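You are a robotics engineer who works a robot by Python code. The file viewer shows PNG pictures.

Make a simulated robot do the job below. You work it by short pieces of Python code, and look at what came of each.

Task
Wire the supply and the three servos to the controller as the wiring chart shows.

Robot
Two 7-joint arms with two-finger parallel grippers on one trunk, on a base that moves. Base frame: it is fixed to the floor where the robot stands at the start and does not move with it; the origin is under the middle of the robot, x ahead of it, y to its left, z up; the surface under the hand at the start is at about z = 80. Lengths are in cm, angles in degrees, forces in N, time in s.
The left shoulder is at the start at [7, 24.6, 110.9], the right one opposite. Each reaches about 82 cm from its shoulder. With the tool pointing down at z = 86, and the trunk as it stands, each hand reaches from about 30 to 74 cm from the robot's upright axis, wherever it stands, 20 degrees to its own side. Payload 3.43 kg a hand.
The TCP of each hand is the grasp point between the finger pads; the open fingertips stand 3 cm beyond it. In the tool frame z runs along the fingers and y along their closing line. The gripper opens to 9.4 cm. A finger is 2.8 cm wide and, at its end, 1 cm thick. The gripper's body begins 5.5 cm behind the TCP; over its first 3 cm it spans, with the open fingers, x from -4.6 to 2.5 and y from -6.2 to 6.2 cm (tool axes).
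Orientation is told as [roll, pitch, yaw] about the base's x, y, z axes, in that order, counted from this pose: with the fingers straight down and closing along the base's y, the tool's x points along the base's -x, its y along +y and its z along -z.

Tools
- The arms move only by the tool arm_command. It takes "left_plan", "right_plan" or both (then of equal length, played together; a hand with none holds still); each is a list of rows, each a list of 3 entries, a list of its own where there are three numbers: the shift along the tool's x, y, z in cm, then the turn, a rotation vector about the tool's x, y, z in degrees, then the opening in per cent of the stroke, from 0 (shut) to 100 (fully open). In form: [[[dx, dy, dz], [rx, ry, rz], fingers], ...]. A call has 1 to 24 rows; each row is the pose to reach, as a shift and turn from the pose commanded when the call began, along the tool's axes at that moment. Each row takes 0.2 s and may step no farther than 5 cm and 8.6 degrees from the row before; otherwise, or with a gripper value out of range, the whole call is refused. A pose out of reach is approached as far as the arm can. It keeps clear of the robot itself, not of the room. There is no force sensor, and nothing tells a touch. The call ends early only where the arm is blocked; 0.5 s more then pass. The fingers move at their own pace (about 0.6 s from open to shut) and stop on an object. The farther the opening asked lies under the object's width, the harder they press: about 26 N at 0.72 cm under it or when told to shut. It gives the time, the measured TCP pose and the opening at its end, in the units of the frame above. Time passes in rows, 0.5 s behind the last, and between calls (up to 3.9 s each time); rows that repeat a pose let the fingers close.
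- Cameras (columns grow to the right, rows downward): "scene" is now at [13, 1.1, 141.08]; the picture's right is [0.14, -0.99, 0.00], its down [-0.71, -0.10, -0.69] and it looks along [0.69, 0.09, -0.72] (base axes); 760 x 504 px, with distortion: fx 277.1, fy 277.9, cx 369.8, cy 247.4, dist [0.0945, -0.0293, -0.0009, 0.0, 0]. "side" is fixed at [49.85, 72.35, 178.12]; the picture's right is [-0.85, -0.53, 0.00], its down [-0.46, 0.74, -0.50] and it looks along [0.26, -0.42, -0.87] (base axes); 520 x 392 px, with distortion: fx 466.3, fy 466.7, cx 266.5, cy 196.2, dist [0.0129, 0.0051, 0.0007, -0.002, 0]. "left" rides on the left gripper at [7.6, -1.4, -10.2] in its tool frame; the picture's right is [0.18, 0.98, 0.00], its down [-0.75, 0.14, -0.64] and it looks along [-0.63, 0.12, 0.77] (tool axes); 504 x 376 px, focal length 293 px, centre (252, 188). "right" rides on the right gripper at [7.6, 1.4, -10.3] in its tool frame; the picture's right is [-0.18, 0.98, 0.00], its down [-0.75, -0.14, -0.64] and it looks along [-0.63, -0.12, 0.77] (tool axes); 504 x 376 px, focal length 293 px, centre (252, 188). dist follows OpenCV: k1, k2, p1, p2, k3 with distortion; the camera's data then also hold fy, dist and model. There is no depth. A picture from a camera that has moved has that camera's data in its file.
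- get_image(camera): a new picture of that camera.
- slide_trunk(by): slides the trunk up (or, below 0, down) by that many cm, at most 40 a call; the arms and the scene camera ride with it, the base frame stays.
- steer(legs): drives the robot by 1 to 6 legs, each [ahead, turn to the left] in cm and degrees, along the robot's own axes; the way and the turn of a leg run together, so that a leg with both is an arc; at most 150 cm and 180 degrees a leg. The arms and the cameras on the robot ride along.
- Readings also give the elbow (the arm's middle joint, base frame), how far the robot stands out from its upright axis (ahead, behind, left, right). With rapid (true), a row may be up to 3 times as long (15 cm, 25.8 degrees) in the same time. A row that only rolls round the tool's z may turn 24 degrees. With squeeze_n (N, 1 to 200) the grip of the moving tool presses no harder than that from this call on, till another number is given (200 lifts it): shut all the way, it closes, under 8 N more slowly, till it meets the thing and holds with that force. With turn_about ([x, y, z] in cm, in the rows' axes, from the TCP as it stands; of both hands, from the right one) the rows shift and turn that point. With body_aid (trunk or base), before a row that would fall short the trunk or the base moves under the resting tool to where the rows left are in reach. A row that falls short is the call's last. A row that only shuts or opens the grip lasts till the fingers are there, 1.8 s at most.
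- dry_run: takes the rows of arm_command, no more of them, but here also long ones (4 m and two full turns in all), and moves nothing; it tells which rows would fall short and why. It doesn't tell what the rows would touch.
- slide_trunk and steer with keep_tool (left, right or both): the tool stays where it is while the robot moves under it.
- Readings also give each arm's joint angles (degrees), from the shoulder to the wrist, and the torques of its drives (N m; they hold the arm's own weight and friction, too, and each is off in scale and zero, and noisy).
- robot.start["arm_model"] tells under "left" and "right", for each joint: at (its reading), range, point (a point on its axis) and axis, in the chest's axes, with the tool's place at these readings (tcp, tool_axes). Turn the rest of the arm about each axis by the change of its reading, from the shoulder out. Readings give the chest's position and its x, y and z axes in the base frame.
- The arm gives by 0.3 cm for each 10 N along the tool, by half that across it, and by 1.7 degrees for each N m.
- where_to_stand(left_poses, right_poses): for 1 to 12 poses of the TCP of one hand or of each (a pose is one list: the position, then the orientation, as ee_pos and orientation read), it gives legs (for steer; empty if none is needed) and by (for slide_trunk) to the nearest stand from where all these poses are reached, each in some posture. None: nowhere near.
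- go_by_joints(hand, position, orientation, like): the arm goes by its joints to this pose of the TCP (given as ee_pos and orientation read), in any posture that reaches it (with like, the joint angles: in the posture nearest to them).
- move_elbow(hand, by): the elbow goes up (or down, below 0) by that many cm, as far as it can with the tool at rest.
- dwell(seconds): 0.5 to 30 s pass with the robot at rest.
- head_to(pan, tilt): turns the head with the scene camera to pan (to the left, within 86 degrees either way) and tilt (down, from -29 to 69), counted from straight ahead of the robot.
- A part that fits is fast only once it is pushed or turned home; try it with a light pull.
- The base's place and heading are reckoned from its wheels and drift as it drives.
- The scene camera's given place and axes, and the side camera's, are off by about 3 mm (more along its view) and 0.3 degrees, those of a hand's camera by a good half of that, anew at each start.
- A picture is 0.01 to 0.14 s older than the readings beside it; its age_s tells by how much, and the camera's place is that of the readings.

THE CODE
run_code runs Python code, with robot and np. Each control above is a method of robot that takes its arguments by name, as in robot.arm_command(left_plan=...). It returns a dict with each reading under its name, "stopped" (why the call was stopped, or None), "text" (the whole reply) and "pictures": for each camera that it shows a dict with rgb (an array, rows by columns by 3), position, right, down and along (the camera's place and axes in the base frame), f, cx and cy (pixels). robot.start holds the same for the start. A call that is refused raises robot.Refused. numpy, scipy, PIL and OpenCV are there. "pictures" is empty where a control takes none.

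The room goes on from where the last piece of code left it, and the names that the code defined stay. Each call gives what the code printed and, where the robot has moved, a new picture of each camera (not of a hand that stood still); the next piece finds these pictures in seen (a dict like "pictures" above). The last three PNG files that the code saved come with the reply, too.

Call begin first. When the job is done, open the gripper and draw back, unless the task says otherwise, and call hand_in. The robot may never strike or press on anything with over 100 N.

Request:
begin()

```text
The code runs in /workdir/runs/start0.
t: 0.0
left_ee_pos: [40.34, 38.43, 116.02]
left_orientation: [0.0, 0.0, 0.0]
left_finger_gap: 9.38
left_joint angles: [169.6, -18.2, -38.3, 103.6, 50.0, -95.9, -11.9]
left_joint torques: [7.63, -1.26, -2.57, -6.65, 0.02, 0.04, -0.02]
left_elbow: [14.46, 17.46, 137.94]
right_ee_pos: [55.99, -0.02, 112.5]
right_orientation: [0.1, -0.1, -0.2]
right_finger_gap: 9.4
right_joint angles: [123.9, 1.7, 68.9, 53.3, 88.5, 118.1, -172.5]
right_joint torques: [18.57, 3.34, 4.37, -4.89, -0.04, 0.1, 0.27]
right_elbow: [31.5, -22.93, 126.23]
trunk travel left (down, up): [-68.9, 15.1]
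robot x, y, heading: [0.02, 0.02, 0.1]
stands out: [61.3, 27.2, 44.6, 31.1]
chest position: [0.04, -0.08, 110.74]
chest axes: [[1.0, 0.0, -0.0001], [0.0, 1.0, -0.0001], [0.0001, 0.0001, 1.0]]
head pan, tilt: [7.8, 46.0]
at 0 s; pictures: scene, right, left, side
```

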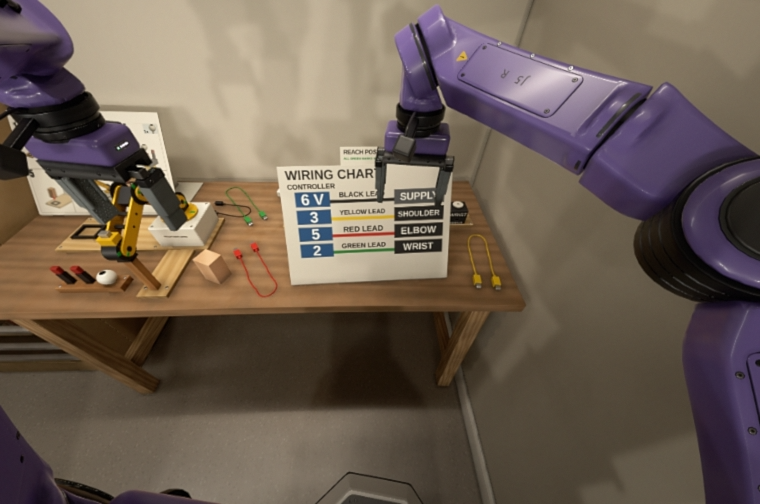

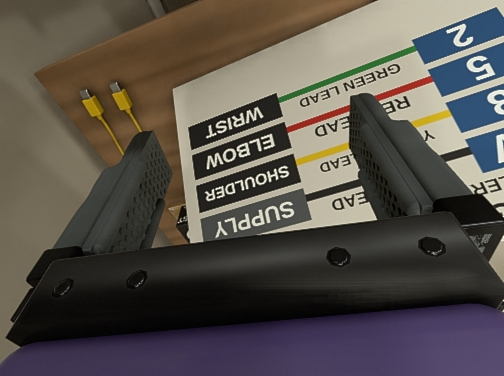

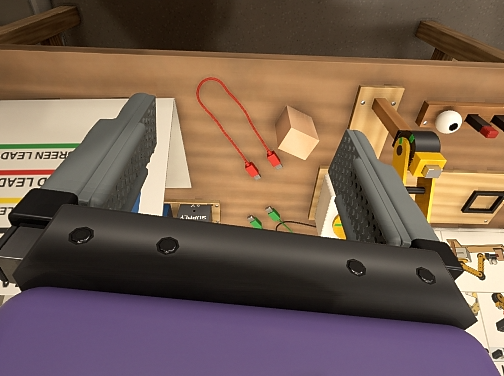

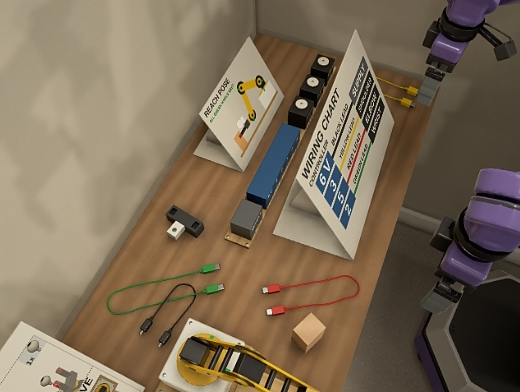

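```python
import numpy as np, cv2
from PIL import Image
print(robot.start.keys())
print(robot.start['arm_model'])
P=robot.start['pictures']
for k,v in P.items():
    print(k,{a:b for a,b in v.items() if a!='rgb'})
def save(img,name,crop=None,s=2):
    if crop is not None:
        x0,y0,x1,y1=crop; img=img[y0:y1,x0:x1]
    img=cv2.resize(img,None,fx=s,fy=s,interpolation=cv2.INTER_CUBIC)
    Image.fromarray(img).save(name)
save(P['side']['rgb'],'a.png',(130,10,450,360),4)
save(P['scene']['rgb'],'b.png',(130,120,540,330),3)
```

```text
dict_keys(['stopped', 'text', 't', 'left_ee_pos', 'left_orientation', 'left_finger_gap', 'left_joint angles', 'left_joint torques', 'left_elbow', 'right_ee_pos', 'right_orientation', 'right_finger_gap', 'right_joint angles', 'right_joint torques', 'right_elbow', 'trunk travel left (down, up)', 'robot x, y, heading', 'stands out', 'chest position', 'chest axes', 'head pan, tilt', 'pictures', 'arm_model'])
{'left': {'at': [169.6, -18.22, -38.26, 103.61, 50.03, -95.9, -11.91], 'range': [[-66.0, 170.0], [-23.0, 147.0], [-147.0, 147.0], [2.0, 144.0], [-164.0, 164.0], [-164.0, 164.0], [-172.0, 172.0]], 'point': [[6.98, 17.7, 0.01], [6.98, 24.62, 0.01], [8.47, 21.9, 8.12], [14.34, 17.31, 27.21], [23.36, 23.72, 28.09], [40.29, 38.4, 24.17], [40.29, 38.4, 18.67]], 'axis': [[0.0, -1.0, -0.0001], [-0.9836, 0.0, 0.1804], [-0.1713, 0.3127, -0.9343], [-0.5648, 0.7458, 0.3532], [-0.7442, -0.6453, 0.1724], [0.1786, -0.8475, 0.4999], [-0.0005, -0.0004, 1.0]], 'slides': [False, False, False, False, False, False, False], 'tcp': [40.3, 38.41, 5.17], 'tool_axes': [[-1.0, -0.0001, -0.0005], [-0.0001, 1.0, 0.0004], [0.0005, 0.0004, -1.0]]}, 'right': {'at': [123.88, 1.74, 68.86, 53.32, 88.45, 118.1, -172.45], 'range': [[-66.0, 170.0], [-23.0, 147.0], [-147.0, 147.0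], [2.0, 144.0], [-164.0, 164.0], [-164.0, 164.0], [-172.0, 172.0]], 'point': [[6.98, -17.72, 0.01], [6.98, -24.64, 0.01], [14.19, -24.9, 4.85], [31.68, -22.75, 15.3], [40.48, -16.67, 18.26], [55.85, -0.08, 20.66], [55.87, -0.07, 15.16]], 'axis': [[0.0, -1.0, -0.0001], [0.5575, 0.0001, -0.8301], [0.8298, -0.0304, 0.5573], [-0.5109, 0.3604, 0.7804], [0.6758, 0.7295, 0.1056], [-0.1099, 0.8597, -0.4989], [0.0019, 0.0017, -1.0]], 'slides': [False, False, False, False, False, False, False], 'tcp': [55.89, -0.05, 1.66], 'tool_axes': [[-1.0, 0.0033, -0.0019], [0.0033, 1.0, 0.0017], [0.0019, 0.0017, -1.0]]}}
scene {'position': array([ 13.  ,   1.1 , 141.08]), 'right': array([ 1.352e-01, -9.908e-01,  1.000e-04]), 'down': array([-0.7131, -0.0974, -0.6943]), 'along': array([ 0.6879,  0.0939, -0.7197]), 'f': 277.1, 'cx': 369.8, 'cy': 247.4, 'fy': 277.9, 'dist': array([ 0.0945, -0.0293, -0.0009,  0.    ,  0.    ]), 'model': 'radial', 'age_s': 0.035}
right {'position': array([ 48.3 ,   1.42, 122.73]), 'right': array([0.1872, 0.9823, 0.0012]), 'down': array([ 0.7527, -0.1441,  0.6424]), 'along': array([ 0.6312, -0.1193, -0.7663]), 'f': 293.4, 'cx': 252.0, 'cy': 188.0, 'age_s': 0.034}
left {'position': array([ 32.74,  37.15, 126.17]), 'right': array([-0.1847,  0.9828,  0.001 ]), 'down': array([0.7527, 0.1408, 0.6431]), 'along': array([ 0.6319,  0.1196, -0.7658]), 'f': 293.4, 'cx': 252.0, 'cy': 188.0, 'age_s': 0.023}
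side {'position': array([ 49.85,  72.35, 178.12]), 'right': array([-0.8511, -0.525 ,  0.    ]), 'down': array([-0.455 ,  0.7376, -0.4989]), 'along': array([ 0.2619, -0.4246, -0.8667]), 'f': 466.3, 'cx': 266.5, 'cy': 196.2, 'fy': 466.7, 'dist': array([ 0.0129,  0.0051,  0.0007, -0.002 ,  0.    ]), 'model': 'radial', 'age_s': 0.055}
at 0 s; pictures: a.png, b.png
```

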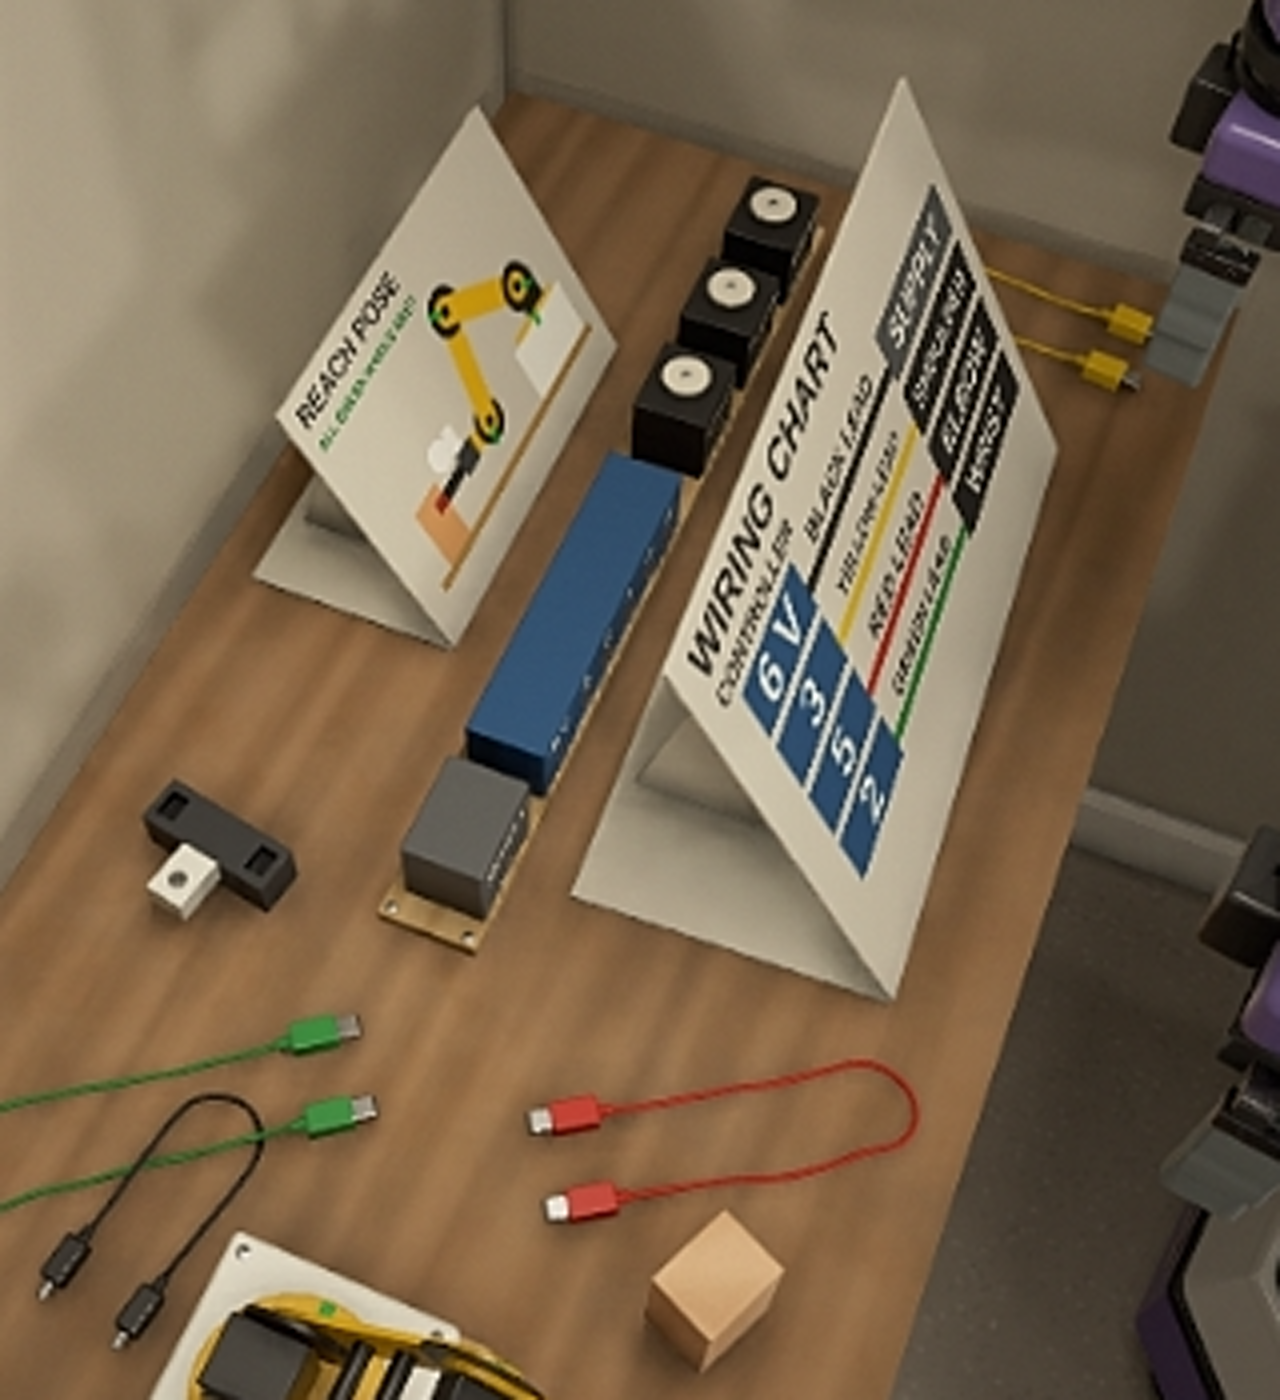

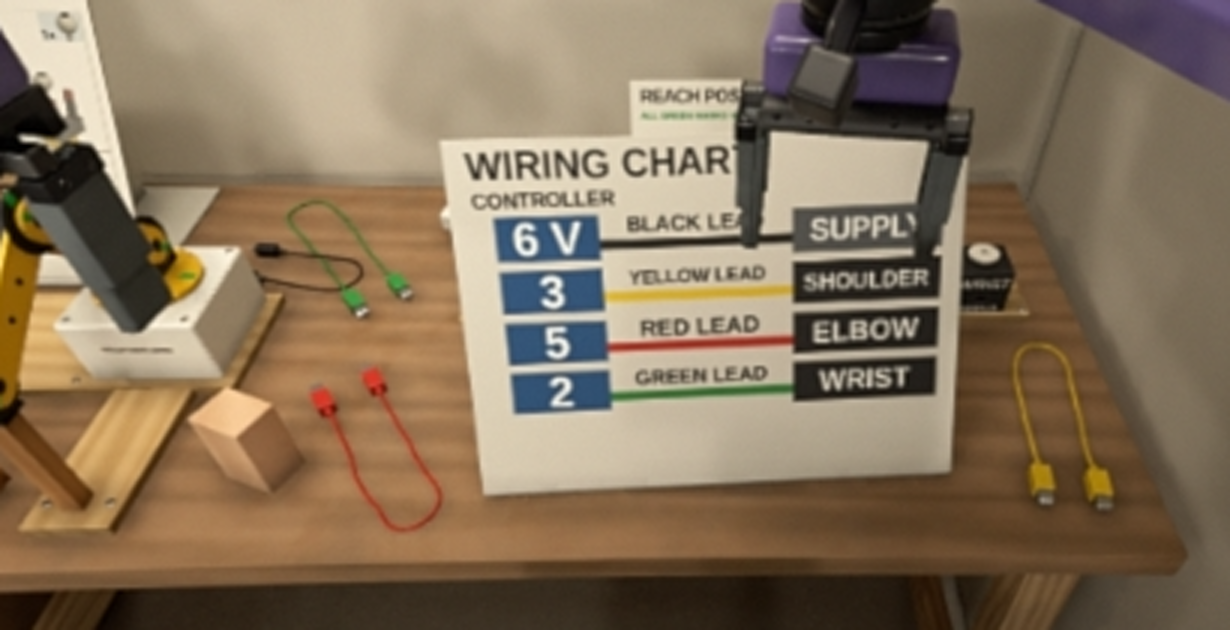

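```python
from scipy.spatial.transform import Rotation as Rot
def Kof(c):
    return np.array([[c['f'],0,c['cx']],[0,c.get('fy',c['f']),c['cy']],[0,0,1.]])
def ray(c,u,v):
    d=c.get('dist',None)
    p=cv2.undistortPoints(np.array([[[u,v]]],float),Kof(c),None if d is None else np.array(d,float))[0,0]
    r=p[0]*np.array(c['right'])+p[1]*np.array(c['down'])+np.array(c['along'])
    return np.array(c['position'],float),r/np.linalg.norm(r)
def onz(c,u,v,z=80):
    o,r=ray(c,u,v); return o+r*(z-o[2])/r[2]
def onx(c,u,v,x):
    o,r=ray(c,u,v); return o+r*(x-o[0])/r[0]
def proj(c,p):
    p=np.atleast_2d(np.array(p,float))-np.array(c['position'])
    q=np.stack([p@c['right'],p@c['down'],p@c['along']],1)
    d=c.get('dist',None)
    uv,_=cv2.projectPoints(q,np.zeros(3),np.zeros(3),Kof(c),np.zeros(5) if d is None else np.array(d,float))
    return uv[:,0].squeeze()
def tri(obs):
    A=np.zeros((3,3));b=np.zeros(3)
    rs=[ray(*o) for o in obs]
    for o,r in rs:
        M=np.eye(3)-np.outer(r,r);A+=M;b+=M@o
    p=np.linalg.solve(A,b)
    return p,[round(float(np.linalg.norm(np.cross(p-o,r))),2) for o,r in rs]
np.set_printoptions(precision=2,suppress=True,linewidth=150)
sd=P['side'];sc=P['scene']
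S=lambda x,y:(sd,130+(x+.5)/4-.5,10+(y+.5)/4-.5)
C=lambda x,y:(sc,130+(x+.5)/3-.5,120+(y+.5)/3-.5)
print('chart TL',tri([S(665,675),C(440,141)]))
print('chart TR',tri([S(903,77),C(970,130)]))
print('chart BL',tri([S(895,998),C(484,495)]))
print('chart BR',tri([S(1058,450),C(951,472)]))
print('red plug',tri([S(572,1115),C(374,381)]),tri([S(592,1203),C(323,402)]))
print('yellow',tri([S(1130,322),C(1099,485)]),tri([S(1105,371),C(1041,478)]))
print('green',tri([S(312,1036),C(398,286)]),tri([S(328,1116),C(354,299)]))
for n,p in dict(chartback=(572,893),boardFL=(475,950),boardBL=(378,912),rpFL=(453,648),rpBL=(253,577),rpFR=(617,347),tblfront1=(890,1390),tblfront2=(1235,320),tblback=(510,97),tblback2=(0,890),blk1=(68,1262),blk2=(140,1308),blkloop=(215,1097),redloop=(915,1110),cube=(705,1368),blackpart=(270,910)).items():
    print(n,onz(*S(*p),80))
print(onz(*C(1185,555)),onz(*C(0,575)),onz(*C(1015,185)),onz(*C(1028,315)))
```

```text
chart TL (array([ 69.08,  31.08, 106.37]), [0.17, 0.17])
chart TR (array([ 77.43, -10.5 , 105.95]), [0.05, 0.05])
chart BL (array([54.32, 28.04, 80.46]), [0.11, 0.11])
chart BR (array([ 62.59, -13.21,  80.19]), [0.28, 0.28])
red plug (array([66.24, 43.35, 80.6 ]), [0.17, 0.17]) (array([62.85, 46.9 , 80.64]), [0.18, 0.18])
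yellow (array([ 62.85, -25.97,  80.44]), [0.2, 0.2]) (array([ 62.62, -20.89,  80.64]), [0.33, 0.33])
green (array([80.88, 46.99, 80.43]), [0.14, 0.14]) (array([77.4 , 50.36, 80.96]), [0.22, 0.22])
chartback [73.13 31.89 80.  ]
boardFL [75.98 37.86 80.  ]
boardBL [82.04 38.8  80.  ]
rpFL [88.26 21.35 80.  ]
rpBL [102.09  23.54  80.  ]
rpFR [92.12 -5.37 80.  ]
tblfront1 [45.04 47.1  80.  ]
tblfront2 [ 56.63 -30.17  80.  ]
tblback [111.68 -22.53  80.  ]
tblback2 [101.46  49.11  80.  ]
blk1 [84.49 63.83 80.  ]
blk2 [79.84 63.73 80.  ]
blkloop [83.36 52.63 80.  ]
redloop [50.42 33.21 80.  ]
cube [53.53 51.08 80.  ]
blackpart [87.41 41.95 80.  ]
[ 56.96 -31.91  80.  ] [42.44 63.32 80.  ] [111.83 -23.98  80.  ] [ 86.15 -22.85  80.  ]
at 0 s; pictures: none, as the robot has not moved
```

```python
print('wall floor', onz(sc,462,380,0), onz(sc,490,500,0))
r=robot.head_to(pan=-35,tilt=45); print(r['text'])
h1=robot.get_image(camera='scene'); print(h1.keys())
h1=h1['pictures']['scene']
r=robot.head_to(pan=50,tilt=45)
h2=robot.get_image(camera='scene')['pictures']['scene']
save(h1['rgb'],'a.png',None,1.5);save(h2['rgb'],'b.png',None,1.5)
r=robot.head_to(pan=10,tilt=45)
```

```text
wall floor [ 67.13 -35.78   0.  ] [ 27.07 -41.28   0.  ]
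t: 1.5
left_ee_pos: [40.34, 38.43, 116.02]
left_orientation: [0.0, 0.0, 0.0]
left_finger_gap: 9.38
left_joint angles: [169.6, -18.2, -38.3, 103.6, 50.0, -95.9, -11.9]
left_joint torques: [7.56, -1.14, -2.22, -6.52, 0.04, 0.0, -0.04]
left_elbow: [14.46, 17.46, 137.94]
right_ee_pos: [56.0, -0.02, 112.5]
right_orientation: [0.1, -0.1, -0.2]
right_finger_gap: 9.4
right_joint angles: [123.9, 1.7, 68.9, 53.3, 88.5, 118.1, -172.5]
right_joint torques: [17.76, 3.99, 4.07, -4.95, -0.02, 0.0, 0.27]
right_elbow: [31.5, -22.93, 126.23]
trunk travel left (down, up): [-68.9, 15.1]
robot x, y, heading: [0.02, 0.02, 0.1]
stands out: [61.3, 27.2, 44.6, 31.1]
chest position: [0.04, -0.08, 110.74]
chest axes: [[1.0, 0.0, -0.0002], [0.0, 1.0, -0.0001], [0.0002, 0.0001, 1.0]]
head pan, tilt: [-35.0, 44.9]
dict_keys(['stopped', 'text', 'taken', 'pictures'])
at 5 s; pictures: scene, side, a.png, b.png
```

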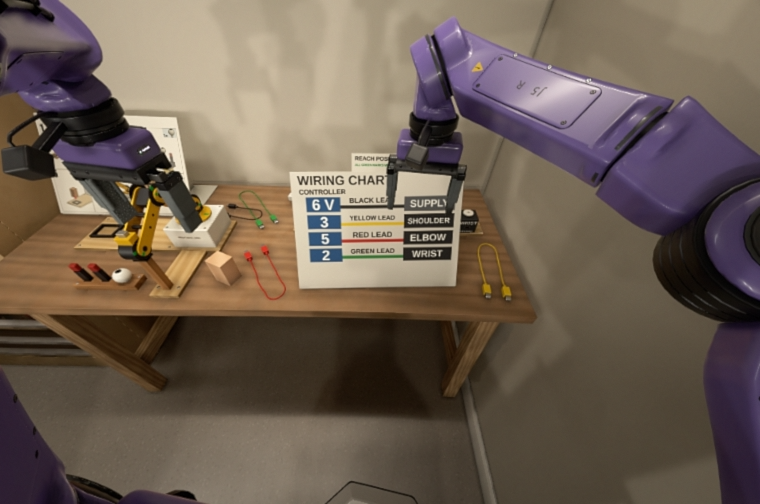

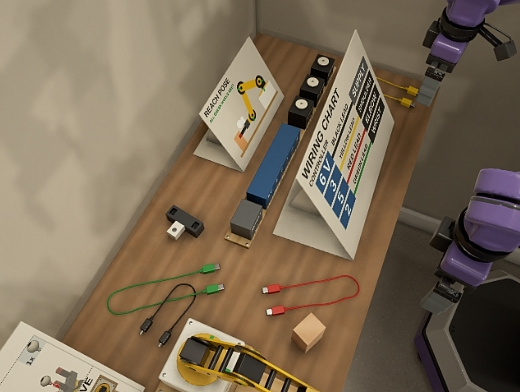

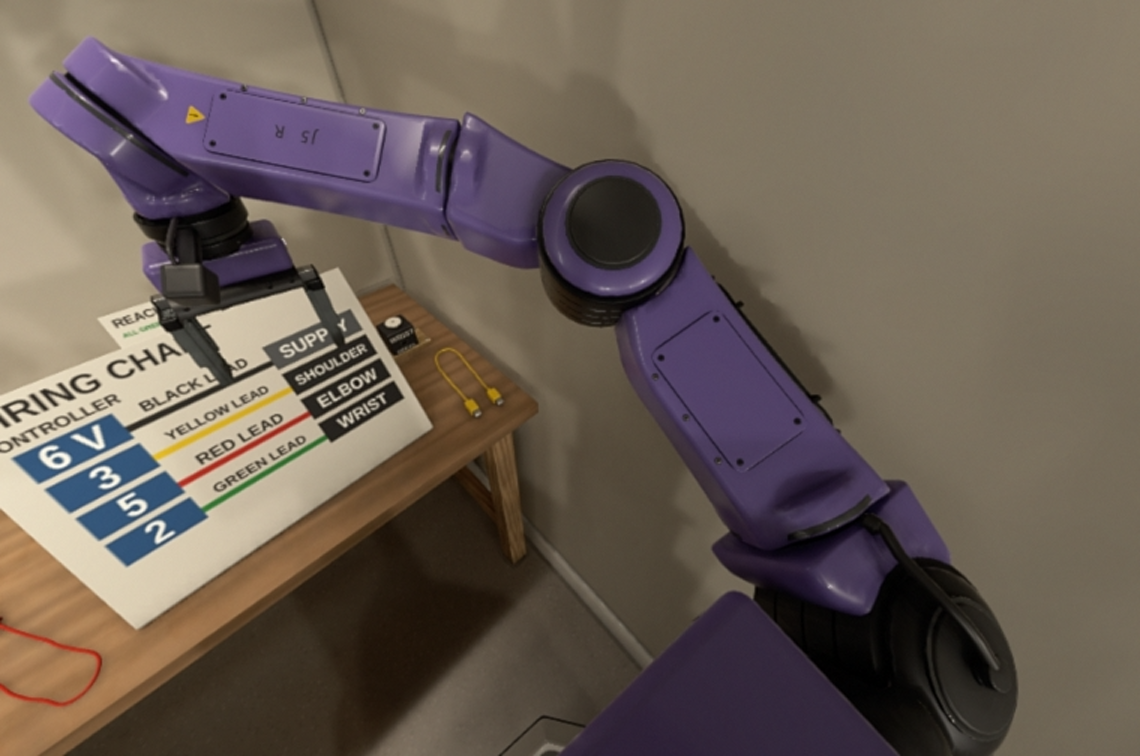

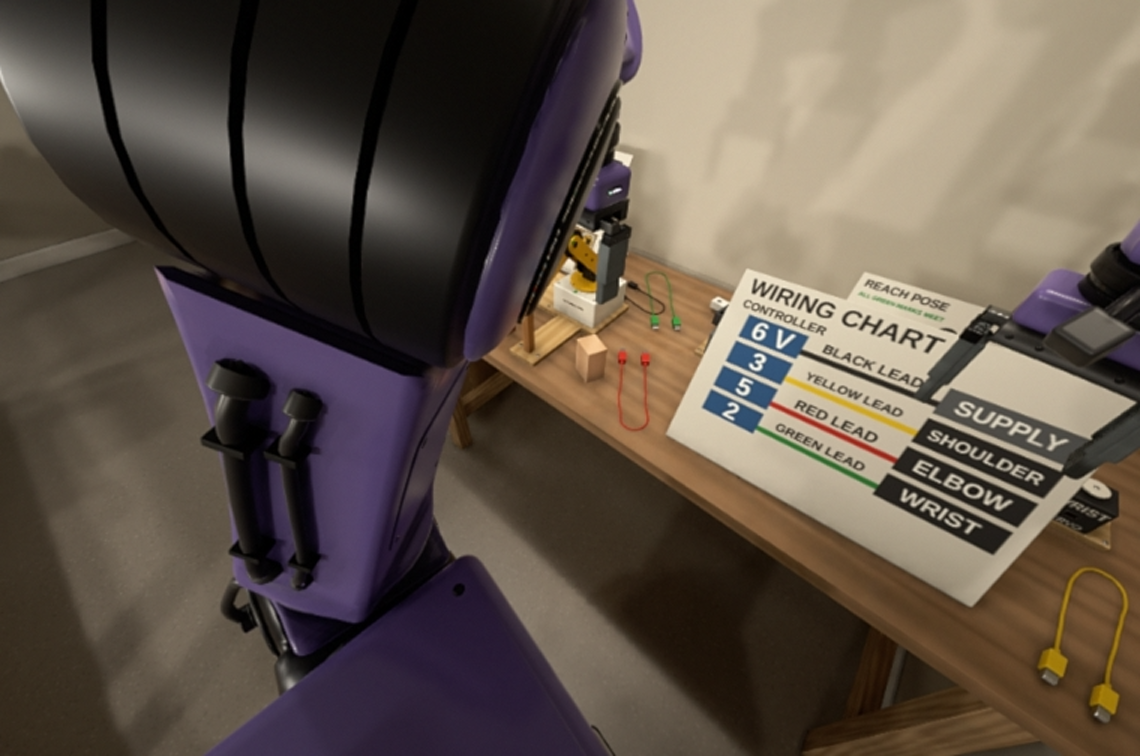

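```python
R0=np.diag([-1.,1,-1])
def Rof(o): return Rot.from_euler('xyz',o,degrees=True).as_matrix()@R0
def oof(R): return Rot.from_matrix(R@R0.T).as_euler('xyz',degrees=True)
last=r
CMD={h:[np.array(r[h+'_ee_pos'],float),Rof(r[h+'_orientation']),100.] for h in('left','right')}
def sync(r,hands=('left','right')):
    global last
    last=r
    for h in hands:
        CMD[h][0]=np.array(r[h+'_ee_pos'],float);CMD[h][1]=Rof(r[h+'_orientation'])
def rows_to(h,wps,step=3.0,astep=6.0,hold=0):
    p0,Rr0,g0=CMD[h]; rows=[]; pp,Rp,gp=p0,Rr0,g0
    for (p,R,g) in wps:
        p=pp if p is None else np.array(p,float)
        R=Rp if R is None else (Rof(R) if np.shape(R)==(3,) else R)
        g=gp if g is None else g
        rv=Rot.from_matrix(Rp.T@R).as_rotvec()
        n=max(1,int(np.ceil(max(np.linalg.norm(p-pp)/step,np.degrees(np.linalg.norm(rv))/astep))))
        for i in range(1,n+1):
            t=i/n
            rows.append((pp+(p-pp)*t,Rp@Rot.from_rotvec(rv*t).as_matrix(),g))
        pp,Rp,gp=p,R,g
    rows+= [rows[-1]]*hold
    return rows
def rel(h,rows):
    p0,Rr0,_=CMD[h]
    return [[(Rr0.T@(p-p0)).tolist(),np.degrees(Rot.from_matrix(Rr0.T@R).as_rotvec()).tolist(),float(g)] for p,R,g in rows]
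def brief(r,h):
    print(h,'t',r['t'],'pos',r[h+'_ee_pos'],'ori',r[h+'_orientation'],'gap',r[h+'_finger_gap'],'elbow',r[h+'_elbow'],'q',r[h+'_joint angles'],'stopped',r['stopped'])
def play(h,rows,quiet=False,**kw):
    global last
    for i in range(0,len(rows),24):
        ch=rows[i:i+24]
        r=robot.arm_command(**{h+'_plan':rel(h,ch)},**kw); last=r
        if r['stopped']:
            print('STOPPED',r['text']); sync(r,[h]); CMD[h][2]=ch[-1][2]; raise RuntimeError('stopped')
        CMD[h]=[ch[-1][0].copy(),ch[-1][1].copy(),ch[-1][2]]
    if not quiet: brief(r,h)
    return r
def mv(h,p=None,R=None,g=None,step=3.0,astep=6.0,hold=0,quiet=False,**kw):
    return play(h,rows_to(h,[(p,R,g)],step,astep,hold),quiet,**kw)
def dry(h,wps):
    rows=rows_to(h,wps,400,170)
    return robot.dry_run(**{h+'_plan':rel(h,rows)})
def pic(c): return robot.get_image(camera=c)['pictures'][c]
d=dry('left',[([58,43,112],[0,0,-20],None),([62,43,96],[0,0,-20],None)])
print(d)
```

```text
{'stopped': None, 'text': 'every row is in reach', 'every row is in reach': '', 'pictures': {}}
at 5 s; pictures: scene, side
```

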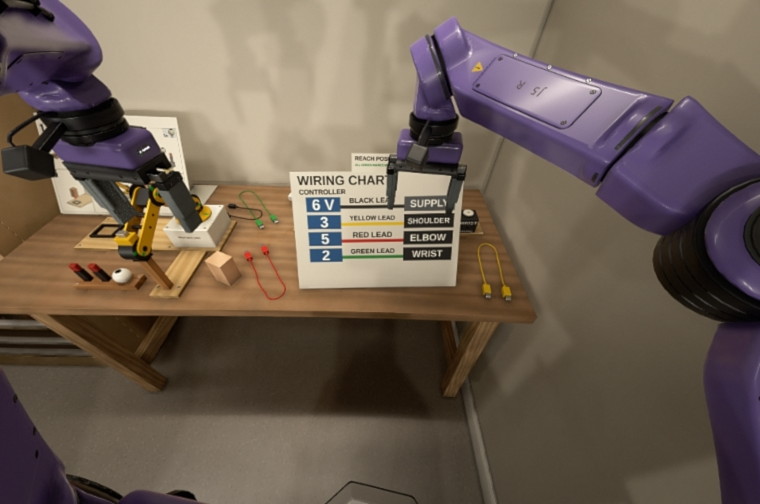

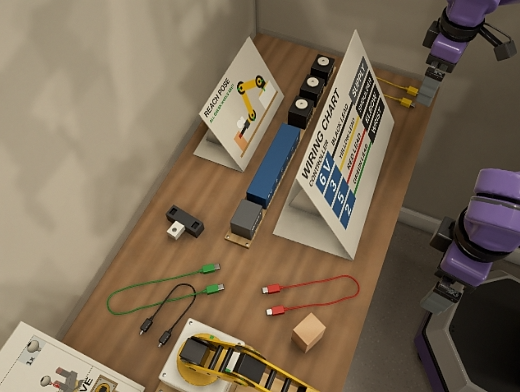

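```python
r=mv('left',[56,43,112],[0,0,-20])
r=mv('left',[62,43,100],[0,0,-30])
L1=pic('left')
save(cv2.rotate(L1['rgb'],cv2.ROTATE_180),'a.png',None,2.5)
```

```text
left t 7.0 pos [56.01, 43.13, 111.95] ori [0.0, -0.2, -20.0] gap 9.38 elbow [26.52, 27.21, 132.33] q [143.0, 1.9, -32.2, 64.4, 48.2, -99.4, -19.5] stopped None
left t 8.7 pos [61.89, 42.92, 100.06] ori [-0.2, 0.0, -30.0] gap 9.38 elbow [31.84, 28.89, 125.1] q [124.9, 5.6, -28.5, 53.6, 47.2, -89.2, -30.9] stopped None
at 9 s; pictures: scene, left, side, a.png
```

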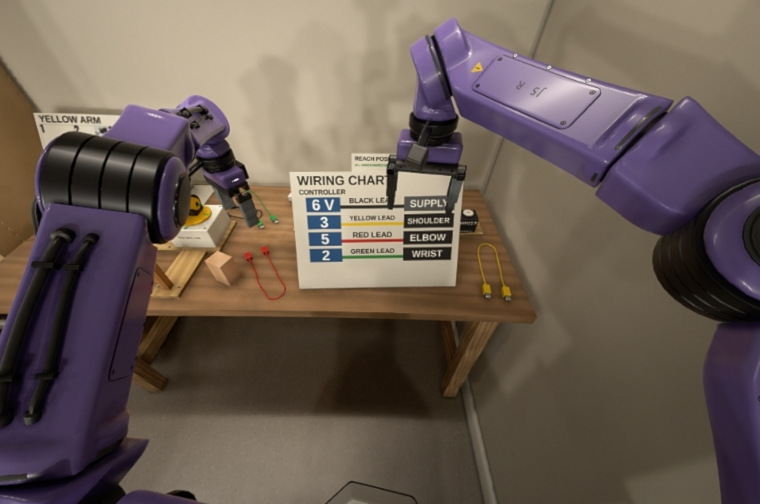

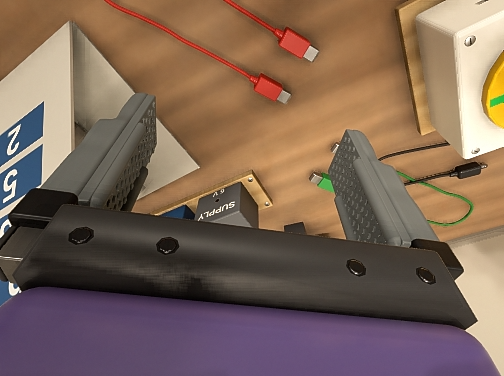

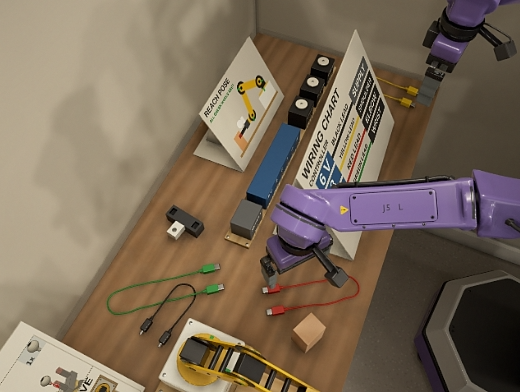

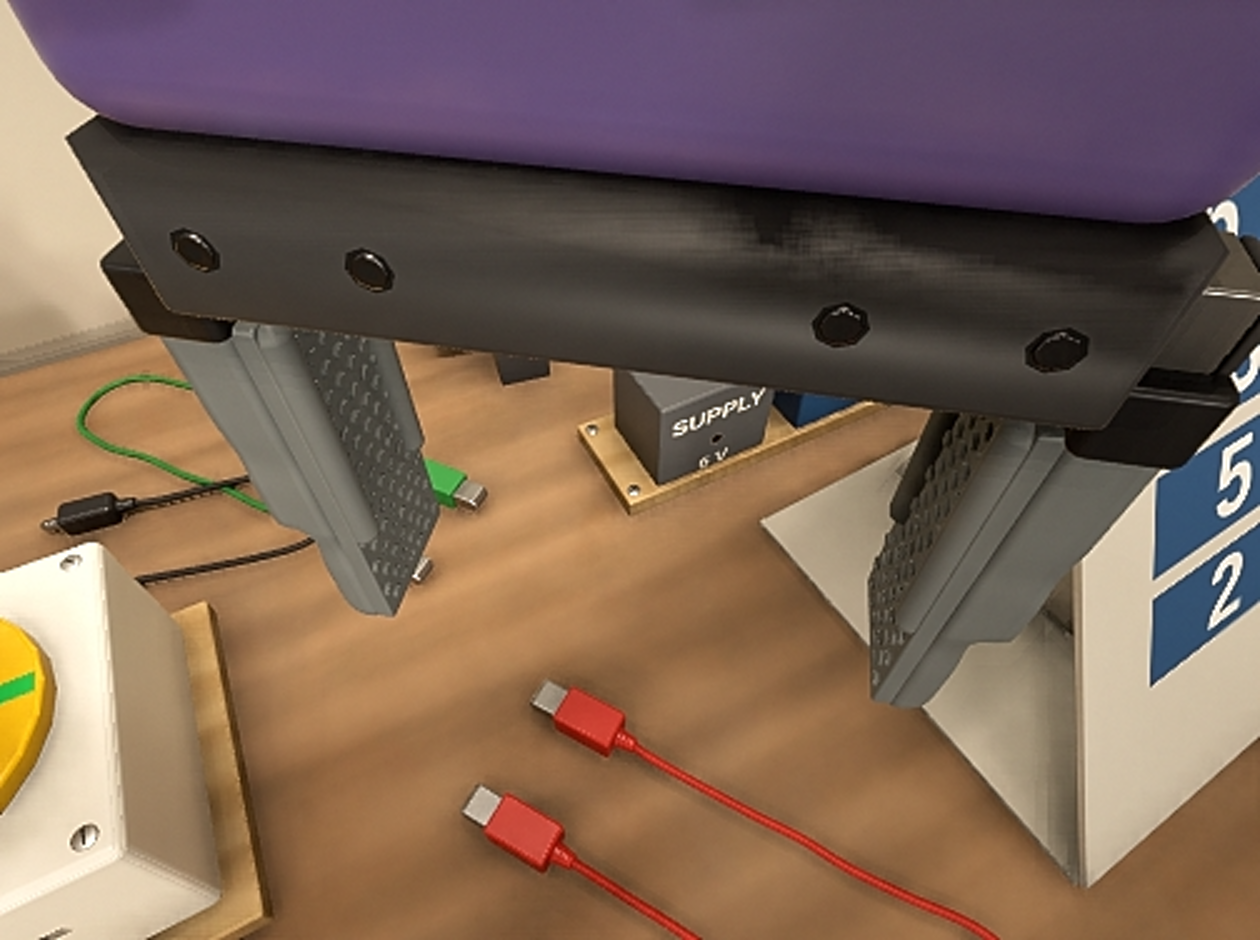

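```python
def Ryp(yaw,pitch=0,roll=0):
    # pitch>0 : fingers lean towards the hand's forward (camera looks more level)
    return Rot.from_euler('z',yaw,degrees=True).as_matrix()@Rot.from_euler('y',-pitch,degrees=True).as_matrix()@Rot.from_euler('x',roll,degrees=True).as_matrix()@R0
def show(c,name='a.png',s=2.5,crop=None):
    im=cv2.rotate(c['rgb'],cv2.ROTATE_180)
    save(im,name,crop,s)
print(dry('left',[([66,41,99],Ryp(-65,20),None)])['text'])
r=mv('left',[66,41,99],Ryp(-65,20))
L2=pic('left');show(L2)
```

```text
every row is in reach
left t 10.7 pos [65.95, 41.11, 98.92] ori [0.3, -20.1, -65.2] gap 9.38 elbow [32.26, 34.3, 121.23] q [118.1, 18.2, -12.8, 39.1, 51.1, -92.3, -64.8] stopped None
at 11 s; pictures: scene, left, side, a.png
```

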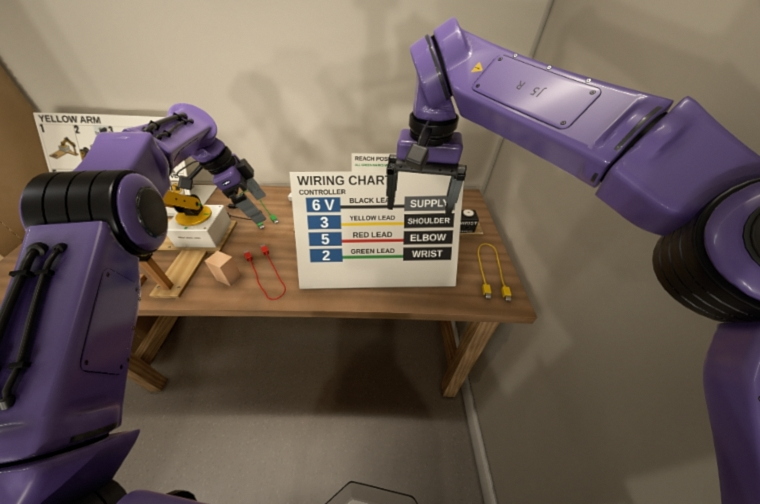

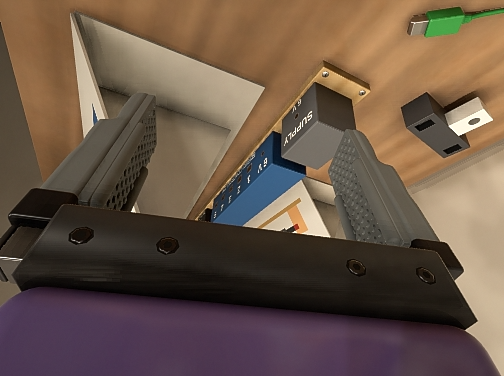

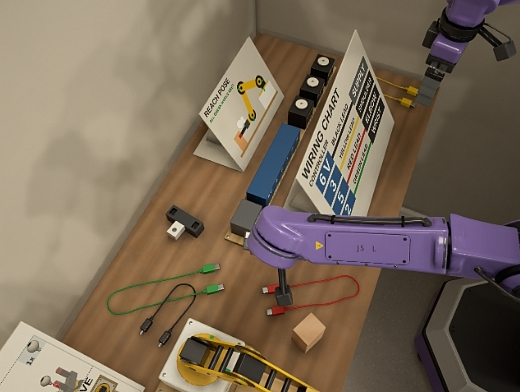

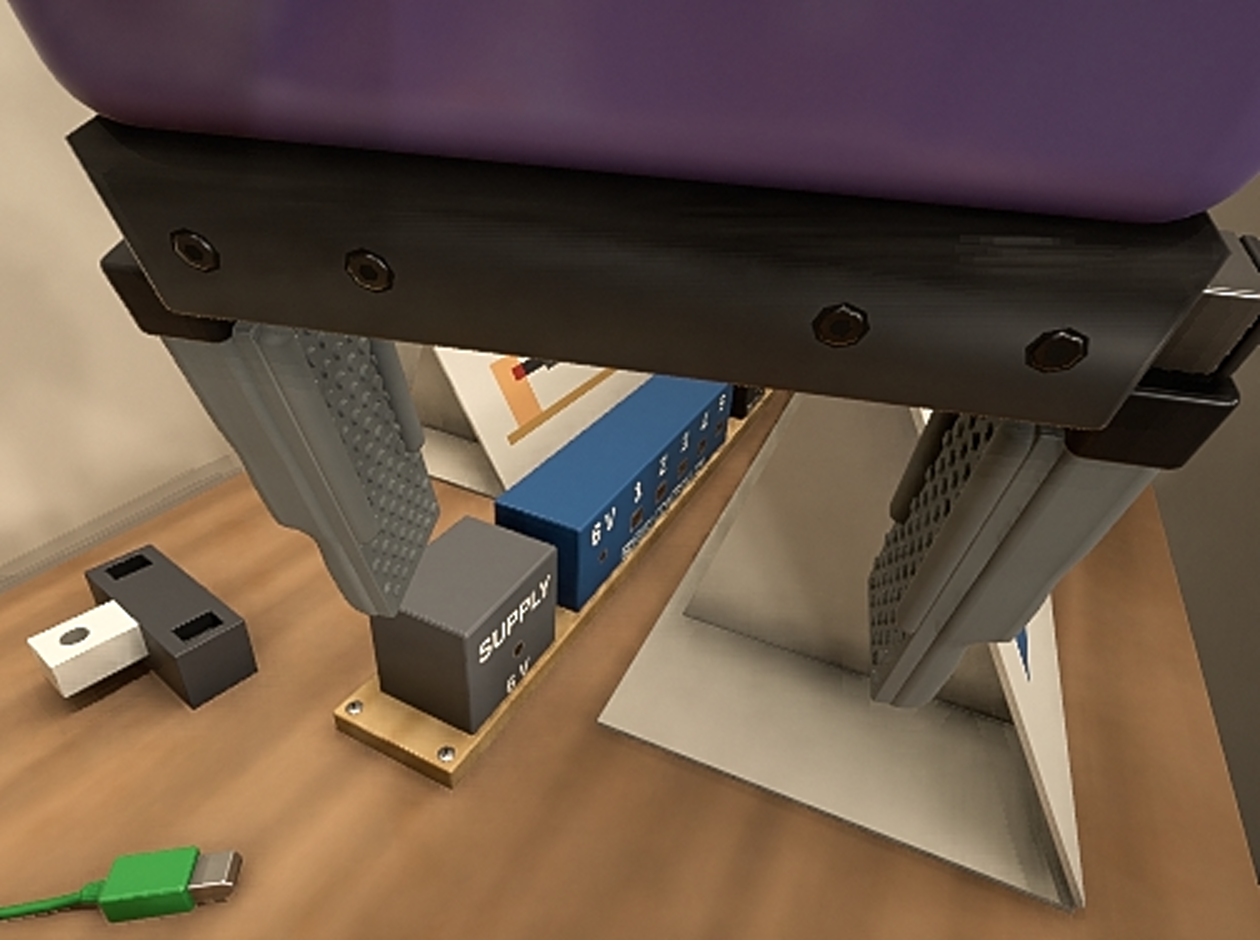

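```python
r=mv('left',[60,42,116],Ryp(-20,0))
r=mv('left',[48,45,125],Ryp(40,15))
L3=pic('left');show(L3,'a.png',2)
r=robot.head_to(pan=70,tilt=35)
h3=pic('scene');save(h3['rgb'],'b.png',None,1.5)
r=robot.head_to(pan=25,tilt=45)
```

```text
left t 12.9 pos [59.9, 42.14, 116.0] ori [0.3, -0.1, -20.2] gap 9.38 elbow [29.05, 30.05, 128.99] q [134.7, 8.1, -25.5, 39.8, 51.7, -117.1, -3.4] stopped None
left t 15.6 pos [47.92, 45.06, 125.22] ori [0.1, -15.0, 40.3] gap 9.38 elbow [18.45, 21.02, 137.51] q [160.8, -10.9, -45.9, 77.7, 50.7, -96.8, 29.0] stopped None
at 19 s; pictures: scene, left, side, a.png, b.png
```

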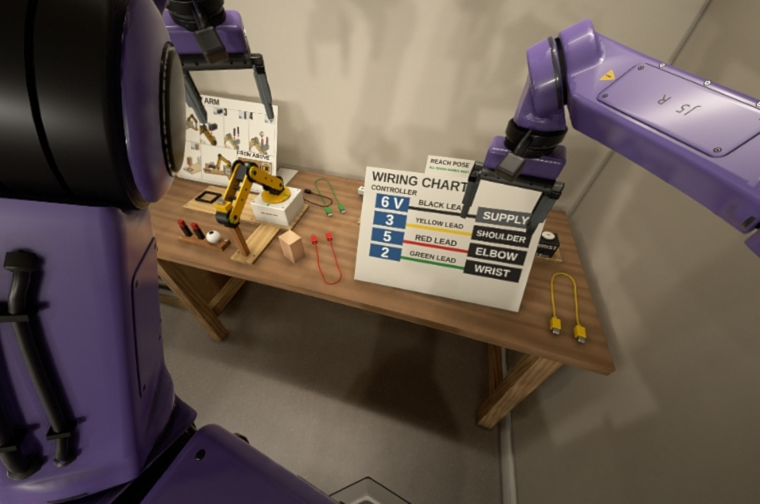

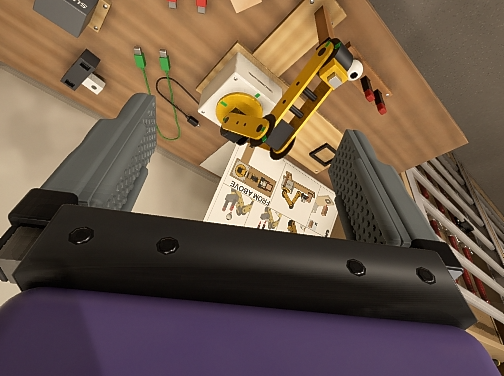

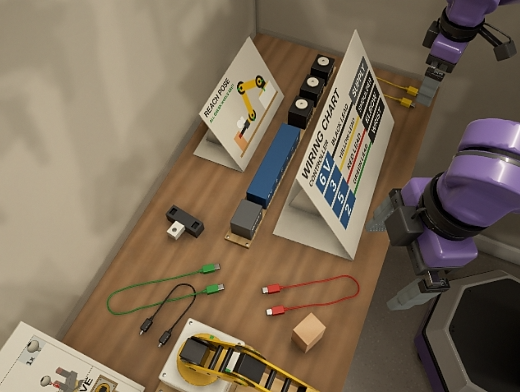

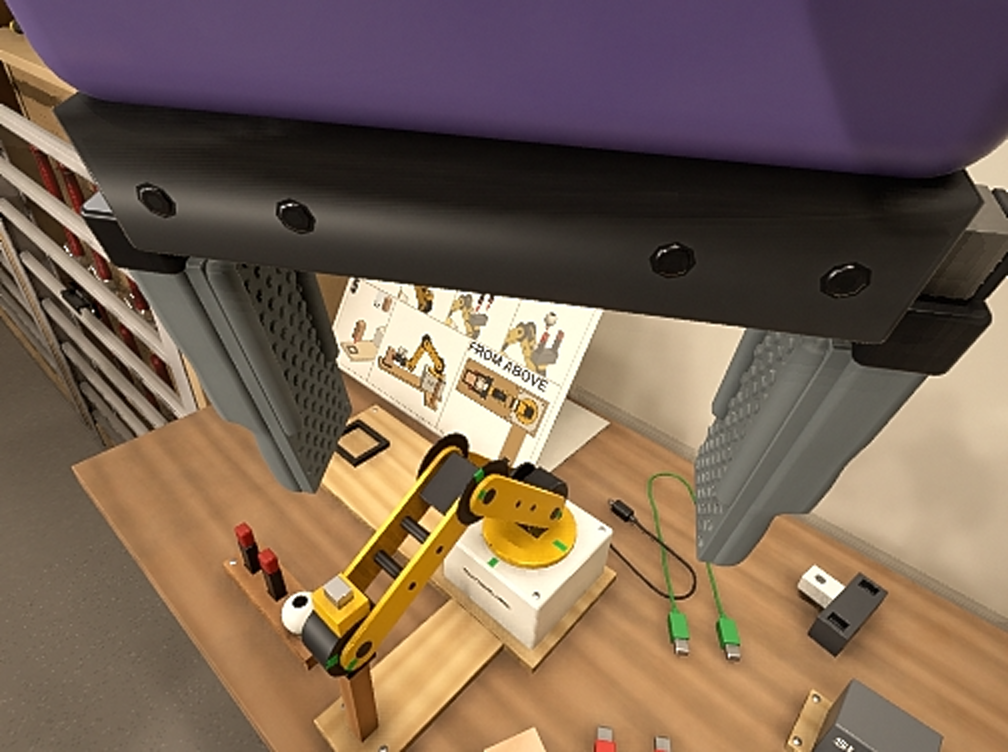

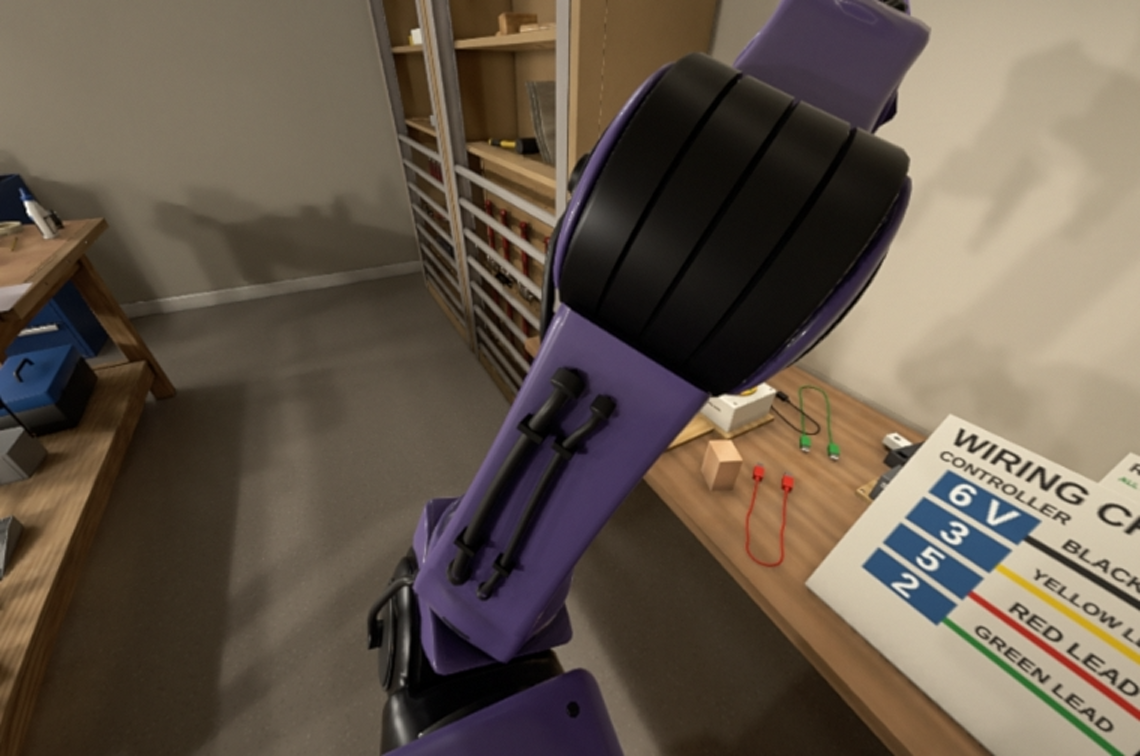

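```python
def U(c,x,y,s=2.5,crop=(0,0)):
    # pixel in 180deg rotated, scaled picture -> observation
    H,W=c['rgb'].shape[:2]
    xr=crop[0]+(x+.5)/s-.5; yr=crop[1]+(y+.5)/s-.5
    return (c,W-1-xr,H-1-yr)
TH=np.radians(8.7)
def un(p): return np.array([-np.sin(TH)*p[0]+np.cos(TH)*p[1],np.cos(TH)*p[0]+np.sin(TH)*p[1],p[2]])
for n,p in dict(tblFL=(72,467),tblL=(208,408),rack=(223,562),rack2=(305,668),board=(375,405),board2=(320,480),armboard=(314,720),armb2=(535,668),armb3=(616,572),card=(610,424),cardF=(530,470),greenloop=(665,474),back=(800,515),blackpart=(835,655),bp2=(885,600)).items():
    q=onz(*U(L3,*p,2)); print(n,q,un(q))
print('supply FLtop',tri([U(L1,662,410),U(L2,467,634),S(480,886)]))
print('supply jack',tri([U(L1,716,438),U(L2,518,649)]))
print('board FL top',tri([U(L1,630,502),U(L2,451,772)]))
print('chart back corner',tri([U(L1,761,522),U(L2,598,720),S(572,893)]))
print('chart BL',tri([U(L1,1085,886),U(L2,1083,908),S(895,998)]))
print('gusset',onz(*U(L2,684,614),80.3),onz(*U(L2,1008,718),80.3))
im=np.zeros((1,1,3))
def topview(c,z=80,u0=-45,u1=125,n0=45,n1=112,s=8):
    us=np.arange(u1,u0,-1/s);ns=np.arange(n1,n0,-1/s)
    UU,NN=np.meshgrid(us,ns)
    X=-np.sin(TH)*UU+np.cos(TH)*NN;Y=np.cos(TH)*UU+np.sin(TH)*NN
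    pts=np.stack([X,Y,X*0+z],-1).reshape(-1,3)
    uv=proj(c,pts).astype(np.float32).reshape(*X.shape,2)
    return cv2.remap(c['rgb'],uv[...,0],uv[...,1],cv2.INTER_CUBIC)
Image.fromarray(topview(sd,u1=70,s=12)).save('a.png')
```

```text
tblFL [ 35.62 109.38  80.  ] [102.73  51.76  80.  ]
tblL [ 52.23 111.52  80.  ] [102.34  68.5   80.  ]
rack [45.24 84.6  80.  ] [76.79 57.51 80.  ]
rack2 [47.13 68.78 80.  ] [60.86 56.99 80.  ]
board [71.15 98.58 80.  ] [86.69 85.24 80.  ]
board2 [58.45 89.55 80.  ] [79.68 71.32 80.  ]
armboard [45.83 64.15 80.  ] [56.47 55.01 80.  ]
armb2 [63.55 55.91 80.  ] [45.66 71.28 80.  ]
armb3 [77.46 58.29 80.  ] [45.91 85.38 80.  ]
card [95.59 75.42 80.  ] [ 60.09 105.9   80.  ]
cardF [80.31 75.38 80.  ] [62.36 90.78 80.  ]
greenloop [93.83 64.37 80.  ] [ 49.44 102.49  80.  ]
back [101.5   50.01  80.  ] [ 34.08 107.9   80.  ]
blackpart [87.23 38.97 80.  ] [25.33 92.12 80.  ]
bp2 [97.56 38.49 80.  ] [ 23.29 102.26  80.  ]
supply FLtop (array([75.97, 36.39, 86.44]), [0.17, 0.26, 0.41])
supply jack (array([76.08, 33.2 , 83.33]), [0.04, 0.04])
board FL top (array([75.2 , 38.03, 81.21]), [0.08, 0.08])
chart back corner (array([73.11, 31.55, 79.47]), [0.03, 0.19, 0.19])
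chart BL (array([54.12, 28.15, 80.46]), [0.06, 0.11, 0.12])
gusset [73.16 23.77 80.3 ] [57.91 20.49 80.3 ]
at 19 s; pictures: a.png
```

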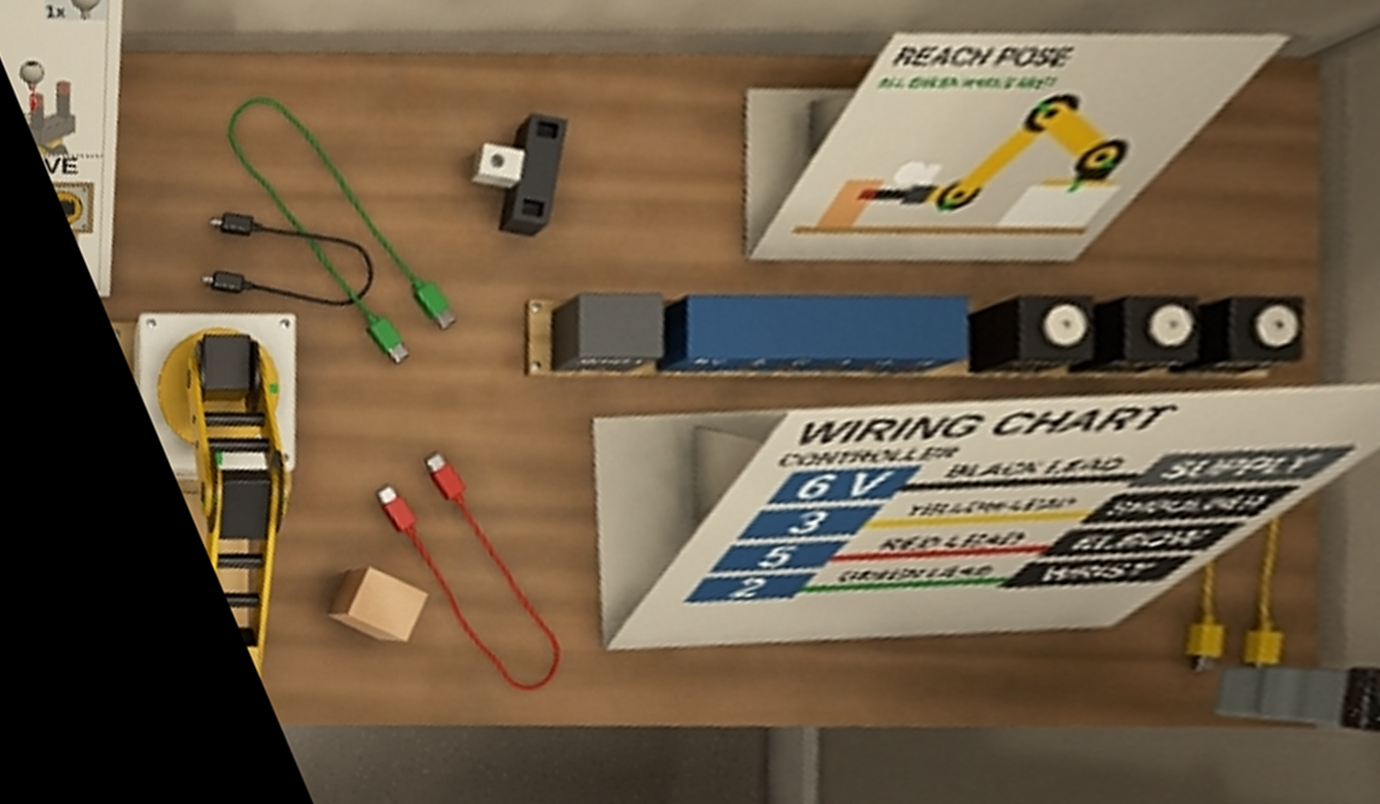

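```python
r=robot.head_to(pan=86,tilt=35)
h4=pic('scene');save(h4['rgb'],'b.png',None,1.8)
r=robot.head_to(pan=20,tilt=45)
r=mv('left',[30,65,122],Ryp(50,5))
L4=pic('left');show(L4,'a.png',2)
```

```text
left t 24.8 pos [29.93, 65.03, 121.88] ori [0.1, -4.8, 49.9] gap 9.38 elbow [18.3, 32.22, 136.78] q [157.6, 9.4, -75.1, 72.4, 55.1, -106.8, 10.3] stopped None
at 25 s; pictures: scene, left, side, b.png, a.png
```

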